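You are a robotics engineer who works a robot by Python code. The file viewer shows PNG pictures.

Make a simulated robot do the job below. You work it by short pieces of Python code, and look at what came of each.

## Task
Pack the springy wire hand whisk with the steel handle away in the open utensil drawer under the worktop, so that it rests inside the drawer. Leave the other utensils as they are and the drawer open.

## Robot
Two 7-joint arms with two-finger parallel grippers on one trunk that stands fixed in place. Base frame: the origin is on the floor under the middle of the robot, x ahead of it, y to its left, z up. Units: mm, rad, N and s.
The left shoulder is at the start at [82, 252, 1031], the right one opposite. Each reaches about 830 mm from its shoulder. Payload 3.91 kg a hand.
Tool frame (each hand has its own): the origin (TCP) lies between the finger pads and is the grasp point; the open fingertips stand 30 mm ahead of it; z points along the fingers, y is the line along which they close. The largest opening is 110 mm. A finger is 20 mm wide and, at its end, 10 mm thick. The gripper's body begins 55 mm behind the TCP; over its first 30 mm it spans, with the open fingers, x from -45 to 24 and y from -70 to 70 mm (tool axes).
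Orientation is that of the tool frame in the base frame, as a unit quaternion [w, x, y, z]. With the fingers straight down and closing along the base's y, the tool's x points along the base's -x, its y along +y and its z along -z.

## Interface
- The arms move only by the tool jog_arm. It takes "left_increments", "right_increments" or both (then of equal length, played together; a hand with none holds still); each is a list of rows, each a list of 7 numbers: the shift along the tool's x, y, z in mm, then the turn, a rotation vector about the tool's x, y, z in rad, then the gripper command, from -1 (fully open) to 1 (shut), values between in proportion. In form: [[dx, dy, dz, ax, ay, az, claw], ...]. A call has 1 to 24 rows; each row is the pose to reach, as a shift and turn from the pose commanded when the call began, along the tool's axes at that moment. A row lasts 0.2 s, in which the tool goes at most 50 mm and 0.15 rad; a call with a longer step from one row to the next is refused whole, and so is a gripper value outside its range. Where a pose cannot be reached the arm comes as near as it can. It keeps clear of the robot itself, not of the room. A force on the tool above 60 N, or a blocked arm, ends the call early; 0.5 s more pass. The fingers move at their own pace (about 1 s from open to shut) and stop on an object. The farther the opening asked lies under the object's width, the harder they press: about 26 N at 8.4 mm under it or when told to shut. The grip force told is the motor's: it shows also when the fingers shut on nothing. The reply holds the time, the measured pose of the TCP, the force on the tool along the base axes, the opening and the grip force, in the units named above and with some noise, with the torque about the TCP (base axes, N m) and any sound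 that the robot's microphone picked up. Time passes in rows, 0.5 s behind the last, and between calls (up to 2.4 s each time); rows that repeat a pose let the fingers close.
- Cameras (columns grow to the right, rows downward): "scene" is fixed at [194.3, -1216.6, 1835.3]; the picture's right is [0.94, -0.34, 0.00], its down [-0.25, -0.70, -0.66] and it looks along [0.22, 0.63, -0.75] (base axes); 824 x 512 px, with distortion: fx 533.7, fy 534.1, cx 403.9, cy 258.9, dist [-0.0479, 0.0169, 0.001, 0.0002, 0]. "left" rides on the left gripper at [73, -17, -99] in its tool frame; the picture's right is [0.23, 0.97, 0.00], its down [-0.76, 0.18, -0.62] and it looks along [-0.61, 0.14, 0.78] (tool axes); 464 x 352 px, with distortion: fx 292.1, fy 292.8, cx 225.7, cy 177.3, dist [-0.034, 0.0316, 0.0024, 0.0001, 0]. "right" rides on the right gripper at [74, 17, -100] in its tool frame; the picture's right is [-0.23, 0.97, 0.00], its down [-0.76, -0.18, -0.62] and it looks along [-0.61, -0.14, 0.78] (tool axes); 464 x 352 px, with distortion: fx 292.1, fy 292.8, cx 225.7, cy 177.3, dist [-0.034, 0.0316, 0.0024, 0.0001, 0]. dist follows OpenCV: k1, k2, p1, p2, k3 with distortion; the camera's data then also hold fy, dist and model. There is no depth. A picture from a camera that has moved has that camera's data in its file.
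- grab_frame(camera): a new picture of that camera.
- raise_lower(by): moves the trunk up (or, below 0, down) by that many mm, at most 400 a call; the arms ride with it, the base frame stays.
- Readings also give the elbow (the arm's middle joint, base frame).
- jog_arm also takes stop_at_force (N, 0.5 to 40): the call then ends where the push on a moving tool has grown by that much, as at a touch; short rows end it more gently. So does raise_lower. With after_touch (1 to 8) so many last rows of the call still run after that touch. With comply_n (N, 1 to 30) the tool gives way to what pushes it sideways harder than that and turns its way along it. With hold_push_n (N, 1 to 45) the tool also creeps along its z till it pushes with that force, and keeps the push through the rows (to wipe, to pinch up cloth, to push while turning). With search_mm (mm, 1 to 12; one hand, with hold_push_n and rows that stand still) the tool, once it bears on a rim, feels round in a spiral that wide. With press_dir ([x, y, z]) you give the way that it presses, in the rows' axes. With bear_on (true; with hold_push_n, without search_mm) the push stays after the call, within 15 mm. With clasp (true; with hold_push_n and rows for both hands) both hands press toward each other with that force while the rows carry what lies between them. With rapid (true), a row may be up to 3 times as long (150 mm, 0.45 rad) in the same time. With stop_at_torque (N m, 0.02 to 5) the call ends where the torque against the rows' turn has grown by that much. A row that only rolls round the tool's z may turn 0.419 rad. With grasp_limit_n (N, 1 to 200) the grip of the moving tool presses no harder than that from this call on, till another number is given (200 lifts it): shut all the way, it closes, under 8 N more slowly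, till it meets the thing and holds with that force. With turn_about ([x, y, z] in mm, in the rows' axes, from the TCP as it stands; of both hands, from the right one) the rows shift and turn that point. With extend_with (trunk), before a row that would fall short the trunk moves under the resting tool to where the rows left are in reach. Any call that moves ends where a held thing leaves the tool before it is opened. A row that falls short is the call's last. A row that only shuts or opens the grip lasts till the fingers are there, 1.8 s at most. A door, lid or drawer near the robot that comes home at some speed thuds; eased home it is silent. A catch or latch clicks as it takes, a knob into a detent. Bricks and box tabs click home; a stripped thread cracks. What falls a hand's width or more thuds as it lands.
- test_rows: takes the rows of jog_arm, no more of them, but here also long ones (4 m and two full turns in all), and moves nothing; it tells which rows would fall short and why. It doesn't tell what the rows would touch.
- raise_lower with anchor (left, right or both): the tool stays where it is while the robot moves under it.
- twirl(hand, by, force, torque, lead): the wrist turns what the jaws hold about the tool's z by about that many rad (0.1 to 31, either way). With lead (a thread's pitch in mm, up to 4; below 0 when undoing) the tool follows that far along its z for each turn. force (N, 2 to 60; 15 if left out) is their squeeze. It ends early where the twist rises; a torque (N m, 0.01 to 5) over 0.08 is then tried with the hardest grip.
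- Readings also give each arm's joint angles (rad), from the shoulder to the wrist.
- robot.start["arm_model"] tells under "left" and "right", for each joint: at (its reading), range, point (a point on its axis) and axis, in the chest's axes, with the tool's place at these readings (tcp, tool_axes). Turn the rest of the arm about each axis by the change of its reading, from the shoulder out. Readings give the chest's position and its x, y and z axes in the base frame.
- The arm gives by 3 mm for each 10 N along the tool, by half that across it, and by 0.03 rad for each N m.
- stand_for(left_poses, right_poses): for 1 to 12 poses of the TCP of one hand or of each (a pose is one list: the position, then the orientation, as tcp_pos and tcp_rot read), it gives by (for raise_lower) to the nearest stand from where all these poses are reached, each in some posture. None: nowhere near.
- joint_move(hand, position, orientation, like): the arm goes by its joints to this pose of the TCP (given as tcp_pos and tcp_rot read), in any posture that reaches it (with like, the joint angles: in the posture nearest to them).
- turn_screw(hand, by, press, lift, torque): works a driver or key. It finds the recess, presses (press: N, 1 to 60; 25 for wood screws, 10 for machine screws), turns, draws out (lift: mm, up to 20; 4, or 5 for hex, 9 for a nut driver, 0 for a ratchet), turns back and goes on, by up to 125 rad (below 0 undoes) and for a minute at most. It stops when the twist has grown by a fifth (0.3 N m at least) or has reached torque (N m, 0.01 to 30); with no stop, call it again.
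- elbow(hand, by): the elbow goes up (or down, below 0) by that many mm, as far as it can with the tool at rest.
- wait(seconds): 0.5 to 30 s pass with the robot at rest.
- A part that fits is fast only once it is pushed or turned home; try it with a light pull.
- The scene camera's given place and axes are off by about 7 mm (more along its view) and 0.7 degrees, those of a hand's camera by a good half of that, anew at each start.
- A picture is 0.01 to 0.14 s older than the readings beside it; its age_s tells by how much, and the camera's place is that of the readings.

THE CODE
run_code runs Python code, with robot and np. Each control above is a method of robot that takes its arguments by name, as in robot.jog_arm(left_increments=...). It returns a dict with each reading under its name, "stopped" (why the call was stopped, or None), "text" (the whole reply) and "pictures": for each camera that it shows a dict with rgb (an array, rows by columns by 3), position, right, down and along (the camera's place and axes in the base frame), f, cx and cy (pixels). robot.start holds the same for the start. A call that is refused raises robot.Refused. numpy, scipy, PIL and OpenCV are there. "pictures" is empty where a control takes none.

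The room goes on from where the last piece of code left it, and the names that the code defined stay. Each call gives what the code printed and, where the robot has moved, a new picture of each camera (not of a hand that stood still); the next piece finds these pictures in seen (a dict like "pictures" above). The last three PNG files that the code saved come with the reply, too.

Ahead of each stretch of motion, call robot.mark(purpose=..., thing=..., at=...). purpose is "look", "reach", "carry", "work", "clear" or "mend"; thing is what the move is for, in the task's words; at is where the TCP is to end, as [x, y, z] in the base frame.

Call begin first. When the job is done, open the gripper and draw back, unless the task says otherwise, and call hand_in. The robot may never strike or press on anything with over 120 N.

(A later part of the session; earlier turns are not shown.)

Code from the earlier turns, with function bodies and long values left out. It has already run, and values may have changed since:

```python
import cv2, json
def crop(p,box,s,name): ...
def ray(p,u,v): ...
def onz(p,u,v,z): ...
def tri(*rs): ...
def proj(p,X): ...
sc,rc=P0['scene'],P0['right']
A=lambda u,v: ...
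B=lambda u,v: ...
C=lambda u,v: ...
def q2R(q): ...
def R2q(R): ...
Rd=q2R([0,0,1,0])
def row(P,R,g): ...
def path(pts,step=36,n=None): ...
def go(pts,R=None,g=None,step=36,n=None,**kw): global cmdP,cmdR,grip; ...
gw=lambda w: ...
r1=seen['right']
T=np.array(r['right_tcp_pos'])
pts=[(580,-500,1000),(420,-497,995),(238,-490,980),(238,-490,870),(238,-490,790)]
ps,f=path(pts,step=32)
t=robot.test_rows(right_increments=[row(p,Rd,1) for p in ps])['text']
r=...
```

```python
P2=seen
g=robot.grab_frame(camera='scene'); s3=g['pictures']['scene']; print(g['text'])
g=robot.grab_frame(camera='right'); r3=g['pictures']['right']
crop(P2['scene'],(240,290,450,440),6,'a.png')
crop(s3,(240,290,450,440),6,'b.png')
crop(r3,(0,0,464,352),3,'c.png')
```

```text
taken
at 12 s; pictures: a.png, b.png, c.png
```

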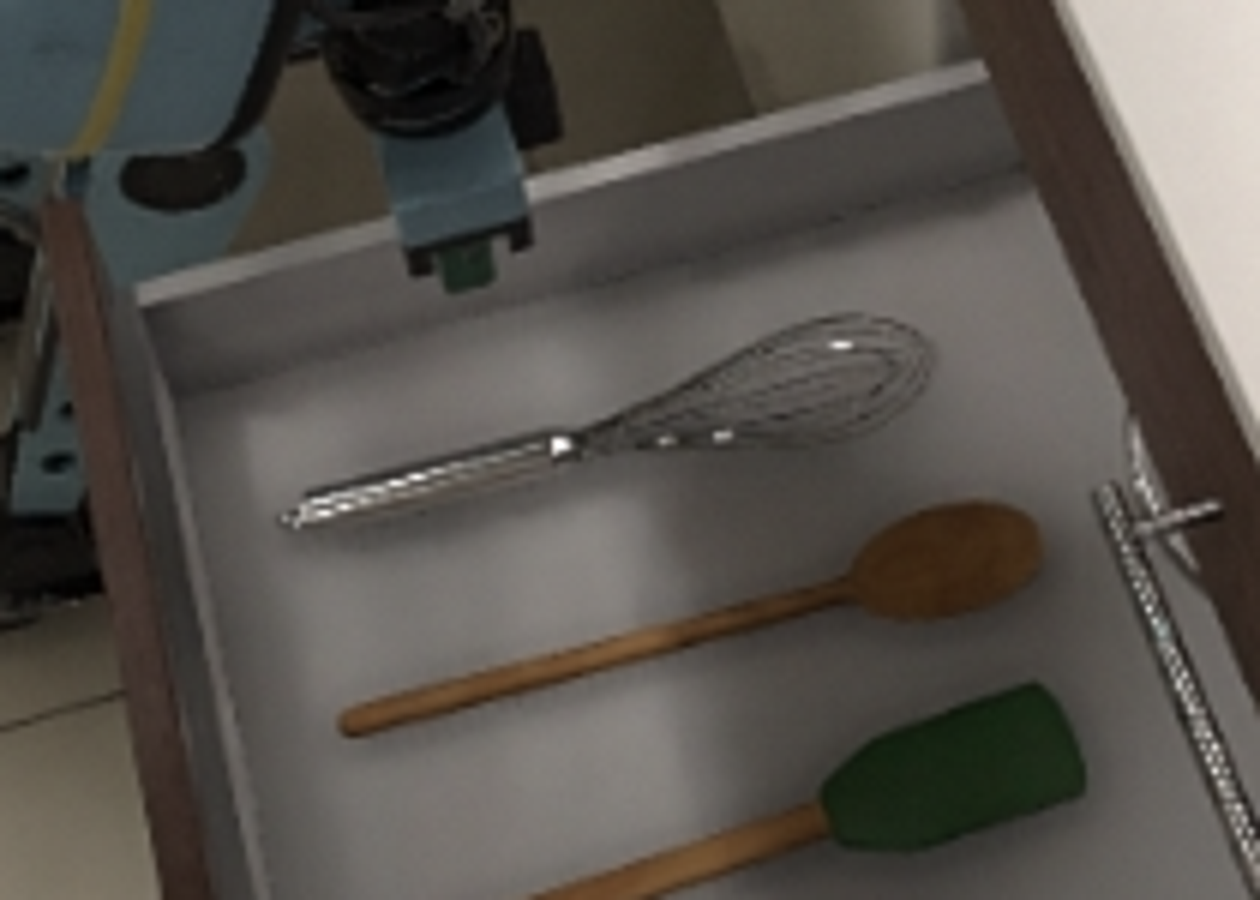

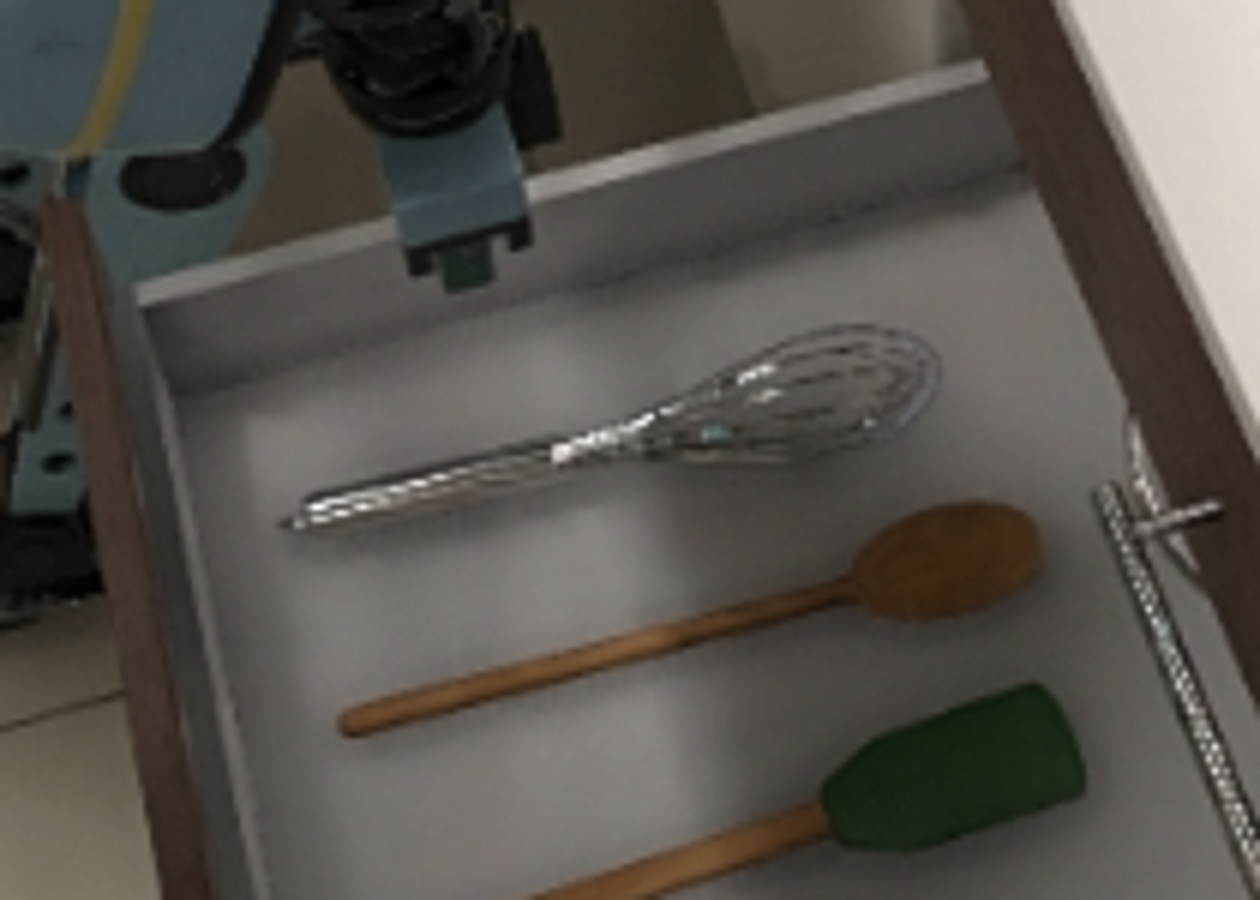

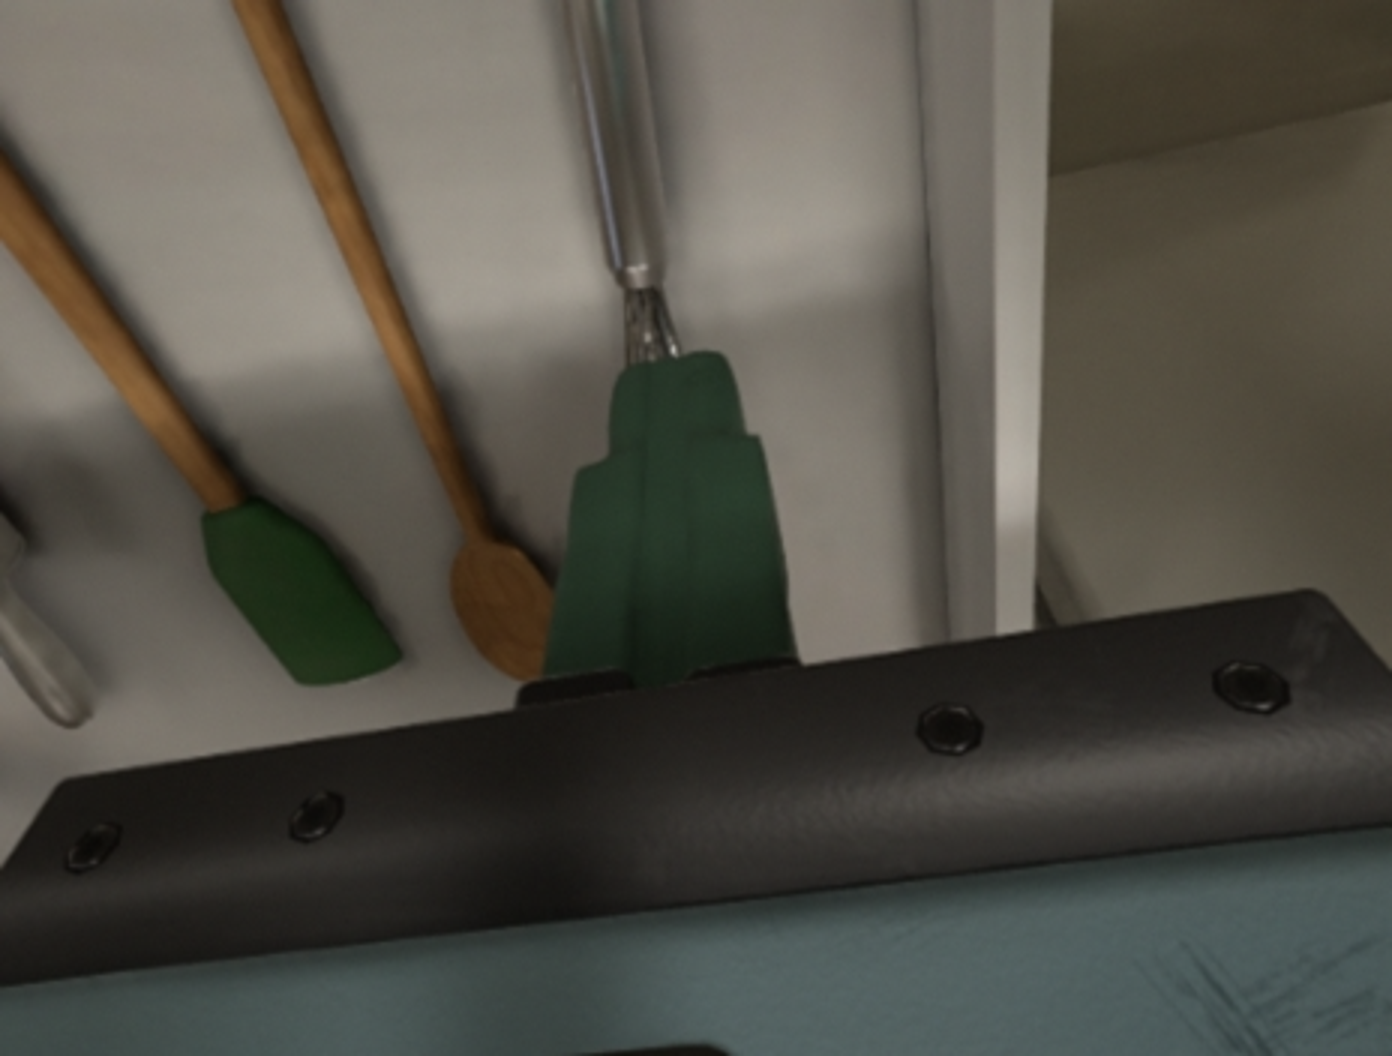

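```python
s4=robot.grab_frame(camera='scene')['pictures']['scene']
r4=robot.grab_frame(camera='right')['pictures']['right']
D=lambda u,v:(240+(u+.5)/6-.5,290+(v+.5)/6-.5)
print('handle front',tri(ray(s3,*D(578,450)),ray(r3,*C(640,283))))
print('spoon neck',tri(ray(s3,*D(850,588)),ray(r3,*C(482,540))))
print('ring',onz(s3,*D(278,522),627),'tip',onz(s3,*D(940,368),655))
def shift(a,b,box):
    x0,y0,x1,y1=box
    ga=cv2.cvtColor(a['rgb'],cv2.COLOR_RGB2GRAY);gb=cv2.cvtColor(b['rgb'],cv2.COLOR_RGB2GRAY)
    m=cv2.matchTemplate(gb[y0-5:y1+5,x0-5:x1+5],ga[y0:y1,x0:x1],cv2.TM_CCOEFF_NORMED)
    _,v,_,l=cv2.minMaxLoc(m); return (l[0]-5,l[1]-5),round(v,3)
for n,b in [('spoon',(375,370,418,396)),('spatula',(372,400,424,436)),('scoop',(328,448,430,503)),('drawer corner',(243,318,275,360))]:
    print(n,shift(sc,s4,b))
print('whisk s3->s4',shift(s3,s4,(284,340,400,380)),shift(r3,r4,(180,8,235,115)))
crop(s4,(240,290,450,440),6,'a.png')
crop(r4,(0,0,464,352),3,'b.png')
crop(s4,(220,270,540,512),4,'c.png')
```

```text
handle front (array([ 264.2, -503.3,  646.4]), [3.6, 3.6])
spoon neck (array([ 356.8, -592.8,  627.6]), [1.9, 1.9])
ring [ 139.6 -480.7  627. ] tip [ 423.3 -519.8  655. ]
spoon ((0, 0), 0.946)
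spatula ((0, 0), 0.931)
scoop ((0, 0), 0.752)
drawer corner ((0, 0), 0.956)
whisk s3->s4 ((0, 0), 0.999) ((0, 0), 0.999)
at 12 s; pictures: a.png, b.png, c.png
```

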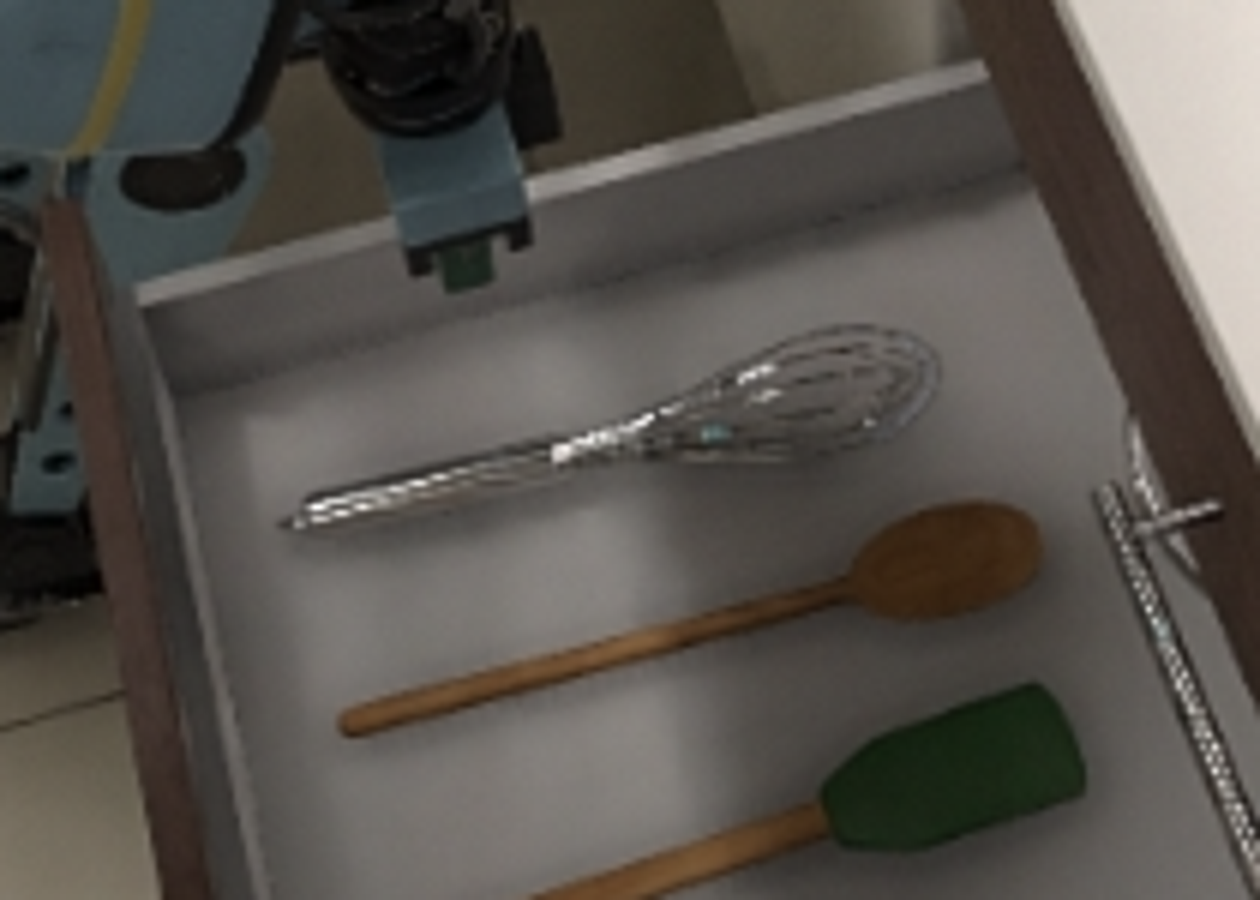

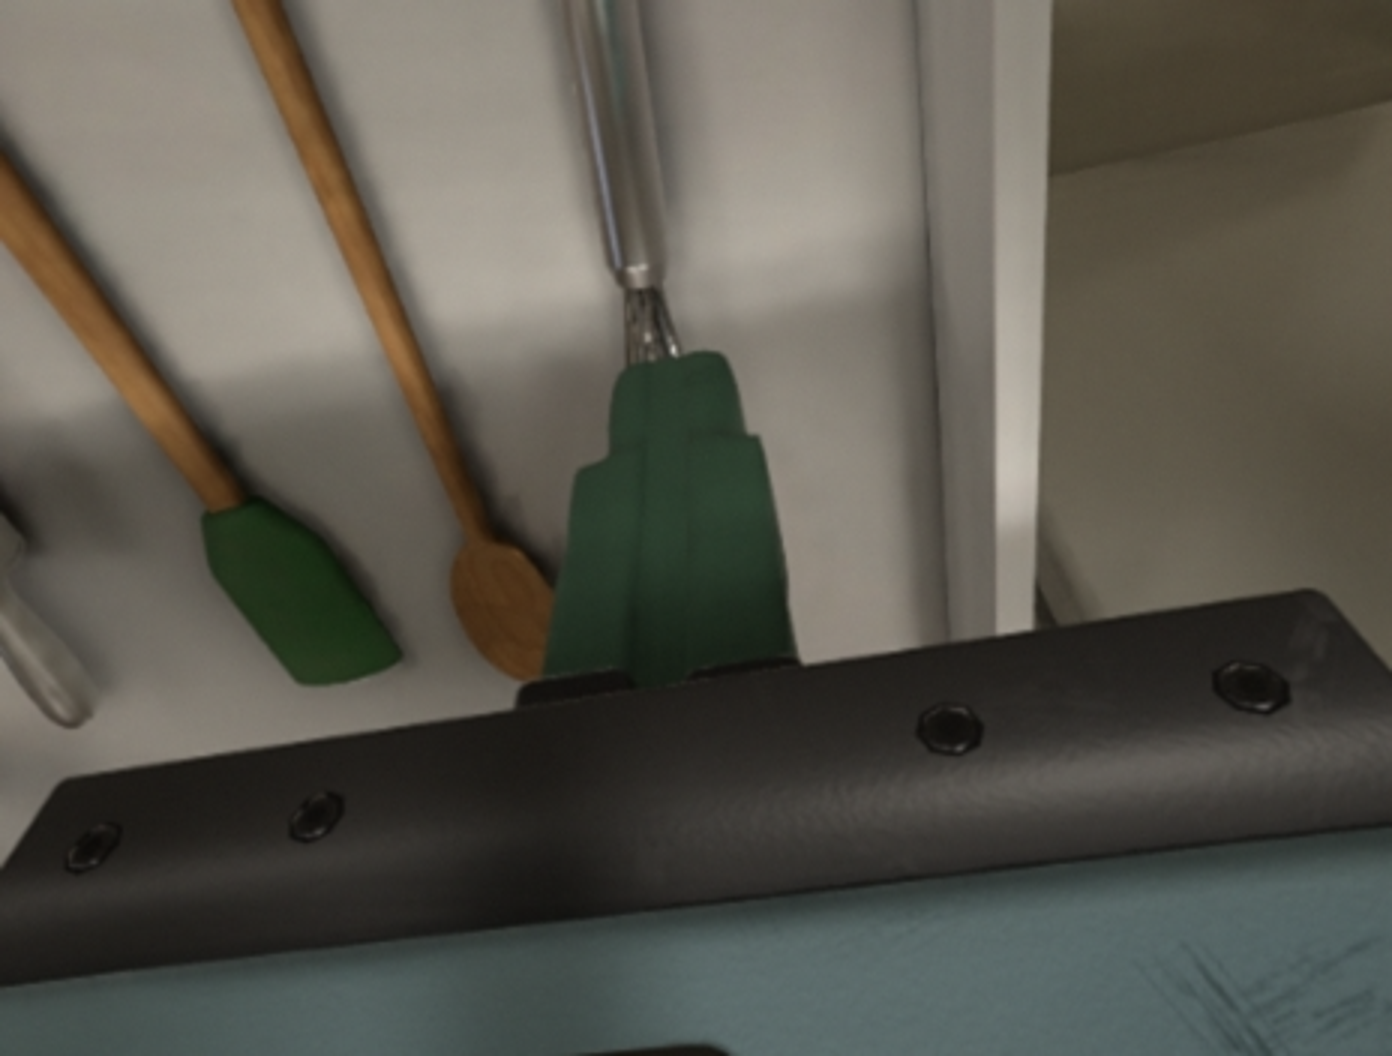

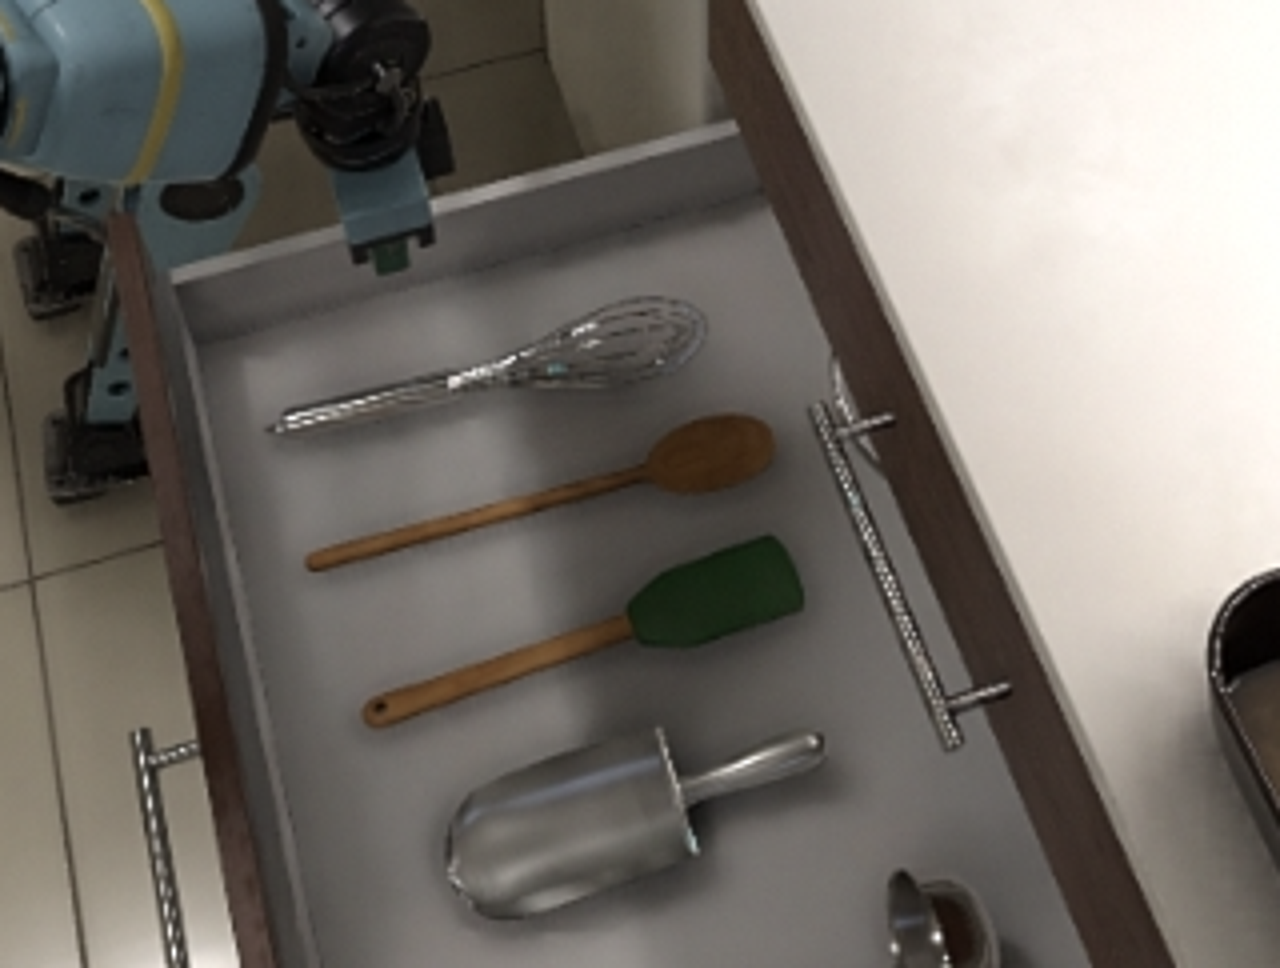

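```python
robot.mark(purpose='clear',thing='wire hand whisk',at=[260,-480,930])
r=go([(260,-480,930)],R=Rd,g=-1,step=32)
```

```text
t: 13.4
left_tcp_pos: [431.8, -7.2, 1178.8]
left_tcp_rot: [0.0, 0.0, 1.0, 0.001]
left_wrist_force: [0.0, 0.0, -0.1]
left_moment: [0.03, -0.04, -0.04]
left_gripper_width: 109.9
left_gripper_force: 0.0
left_joint angles: [2.761, 0.093, -1.302, 1.269, 2.094, -2.011, 1.377]
left_elbow: [353.9, 252.1, 1227.0]
right_tcp_pos: [259.6, -480.2, 931.0]
right_tcp_rot: [-0.001, 0.0, 1.0, 0.0]
right_wrist_force: [-0.2, -0.3, 0.1]
right_moment: [-0.02, 0.0, 0.0]
right_gripper_width: 110.0
right_gripper_force: 0.0
right_joint angles: [1.546, 2.157, -0.86, 2.353, 1.925, -1.464, 0.295]
right_elbow: [-41.0, -544.1, 1144.1]
right joints allow a turn about the tool's z of: [2.967, -3.316]
trunk travel left (down, up): [-292.0, 222.0]
chest position: [66.2, -0.1, 1042.2]
chest axes: [[0.8287, 0.0, -0.5597], [0.0, 1.0, 0.0], [0.5597, 0.0, 0.8287]]
at 13 s; pictures: scene, right
```

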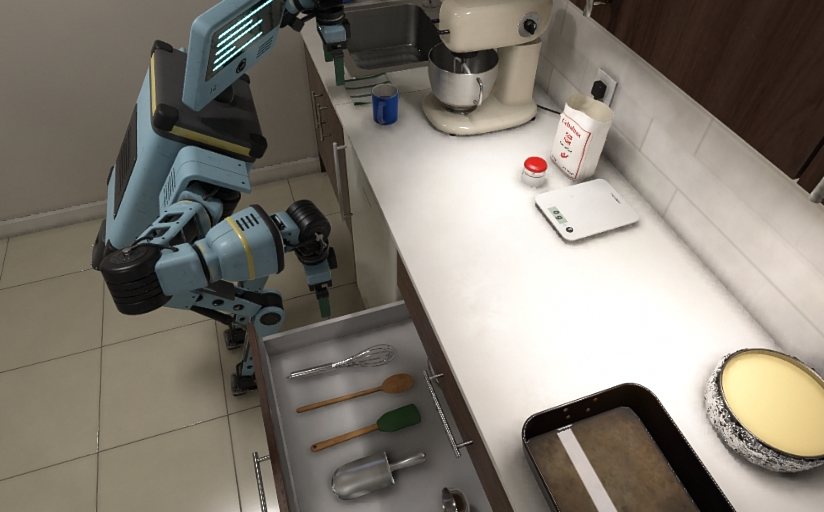

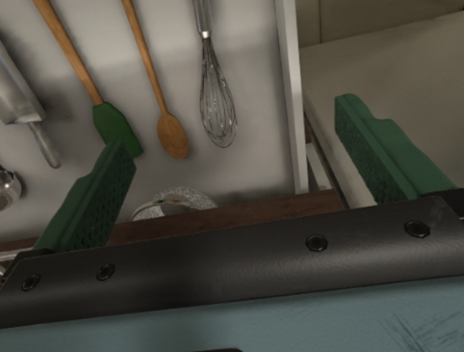

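```python
s5=seen['scene']; r5=seen['right']
s6=robot.grab_frame(camera='scene')['pictures']['scene']
r6=robot.grab_frame(camera='right')['pictures']['right']
print(shift(s4,s5,(284,340,400,380)),shift(s5,s6,(284,340,400,380)),shift(r5,r6,(192,8,245,152)))
crop(s6,(240,290,450,440),6,'a.png')
crop(r6,(120,0,320,220),5,'b.png')
```

```text
((0, 0), 0.802) ((0, 0), 0.999) ((0, 0), 0.999)
at 13 s; pictures: a.png, b.png
```

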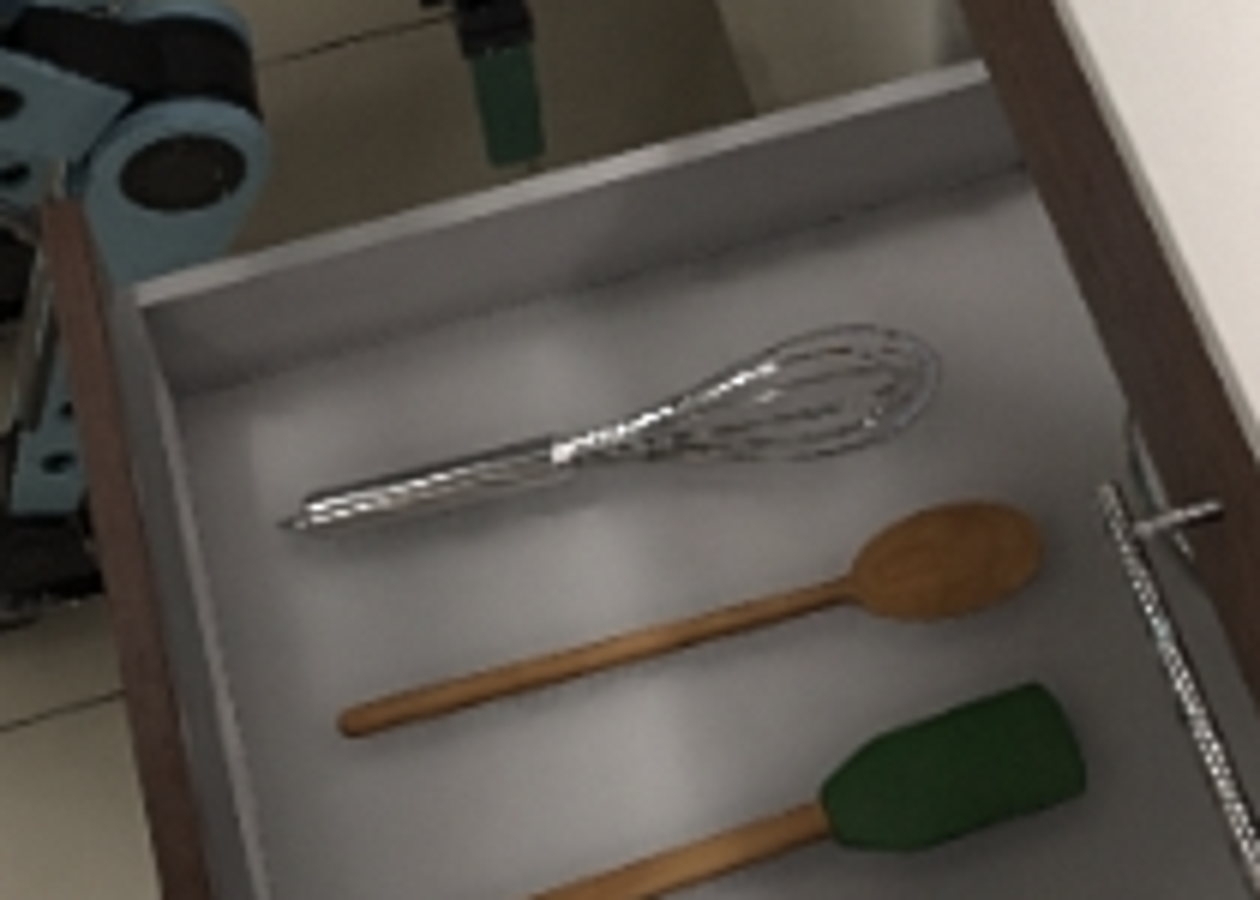

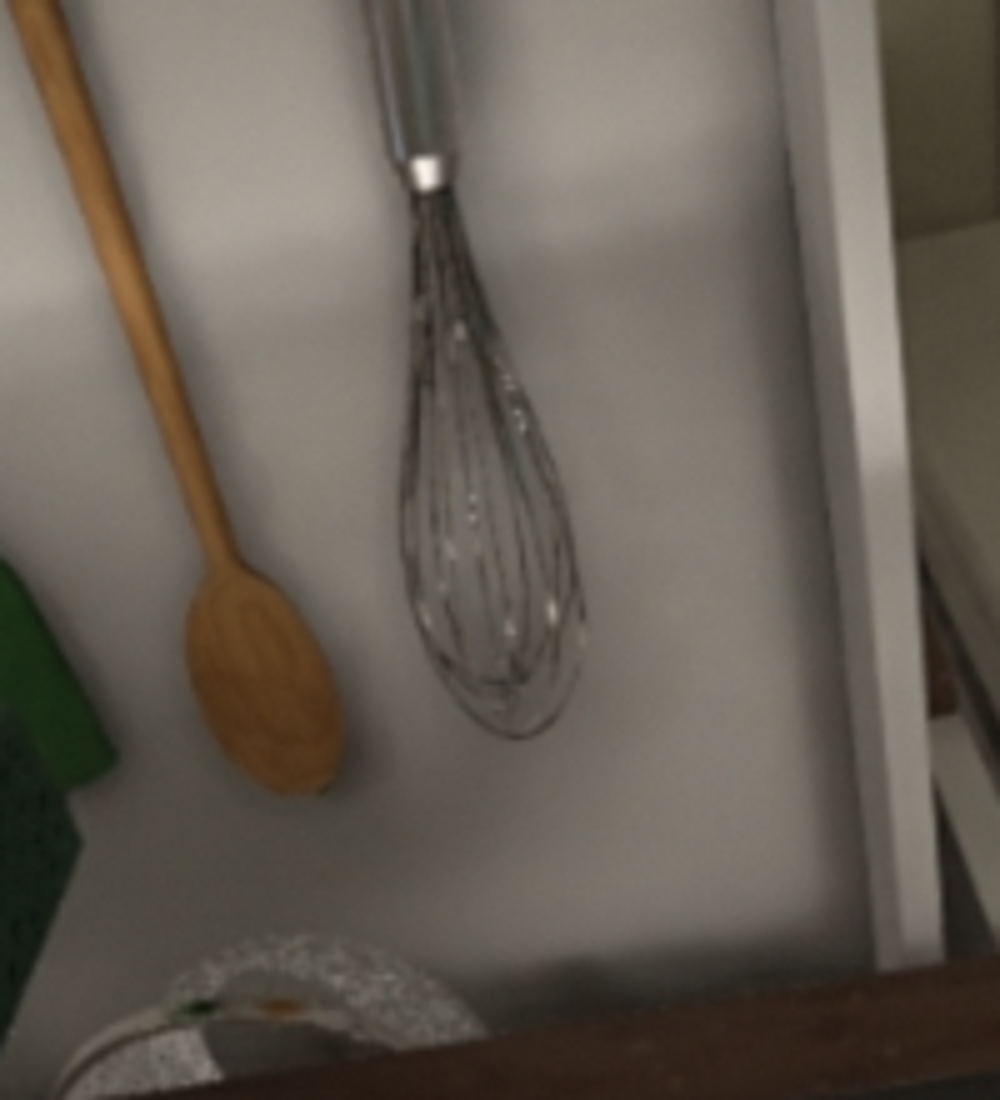

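Request:
hand_in()

```text
Handed in.
```

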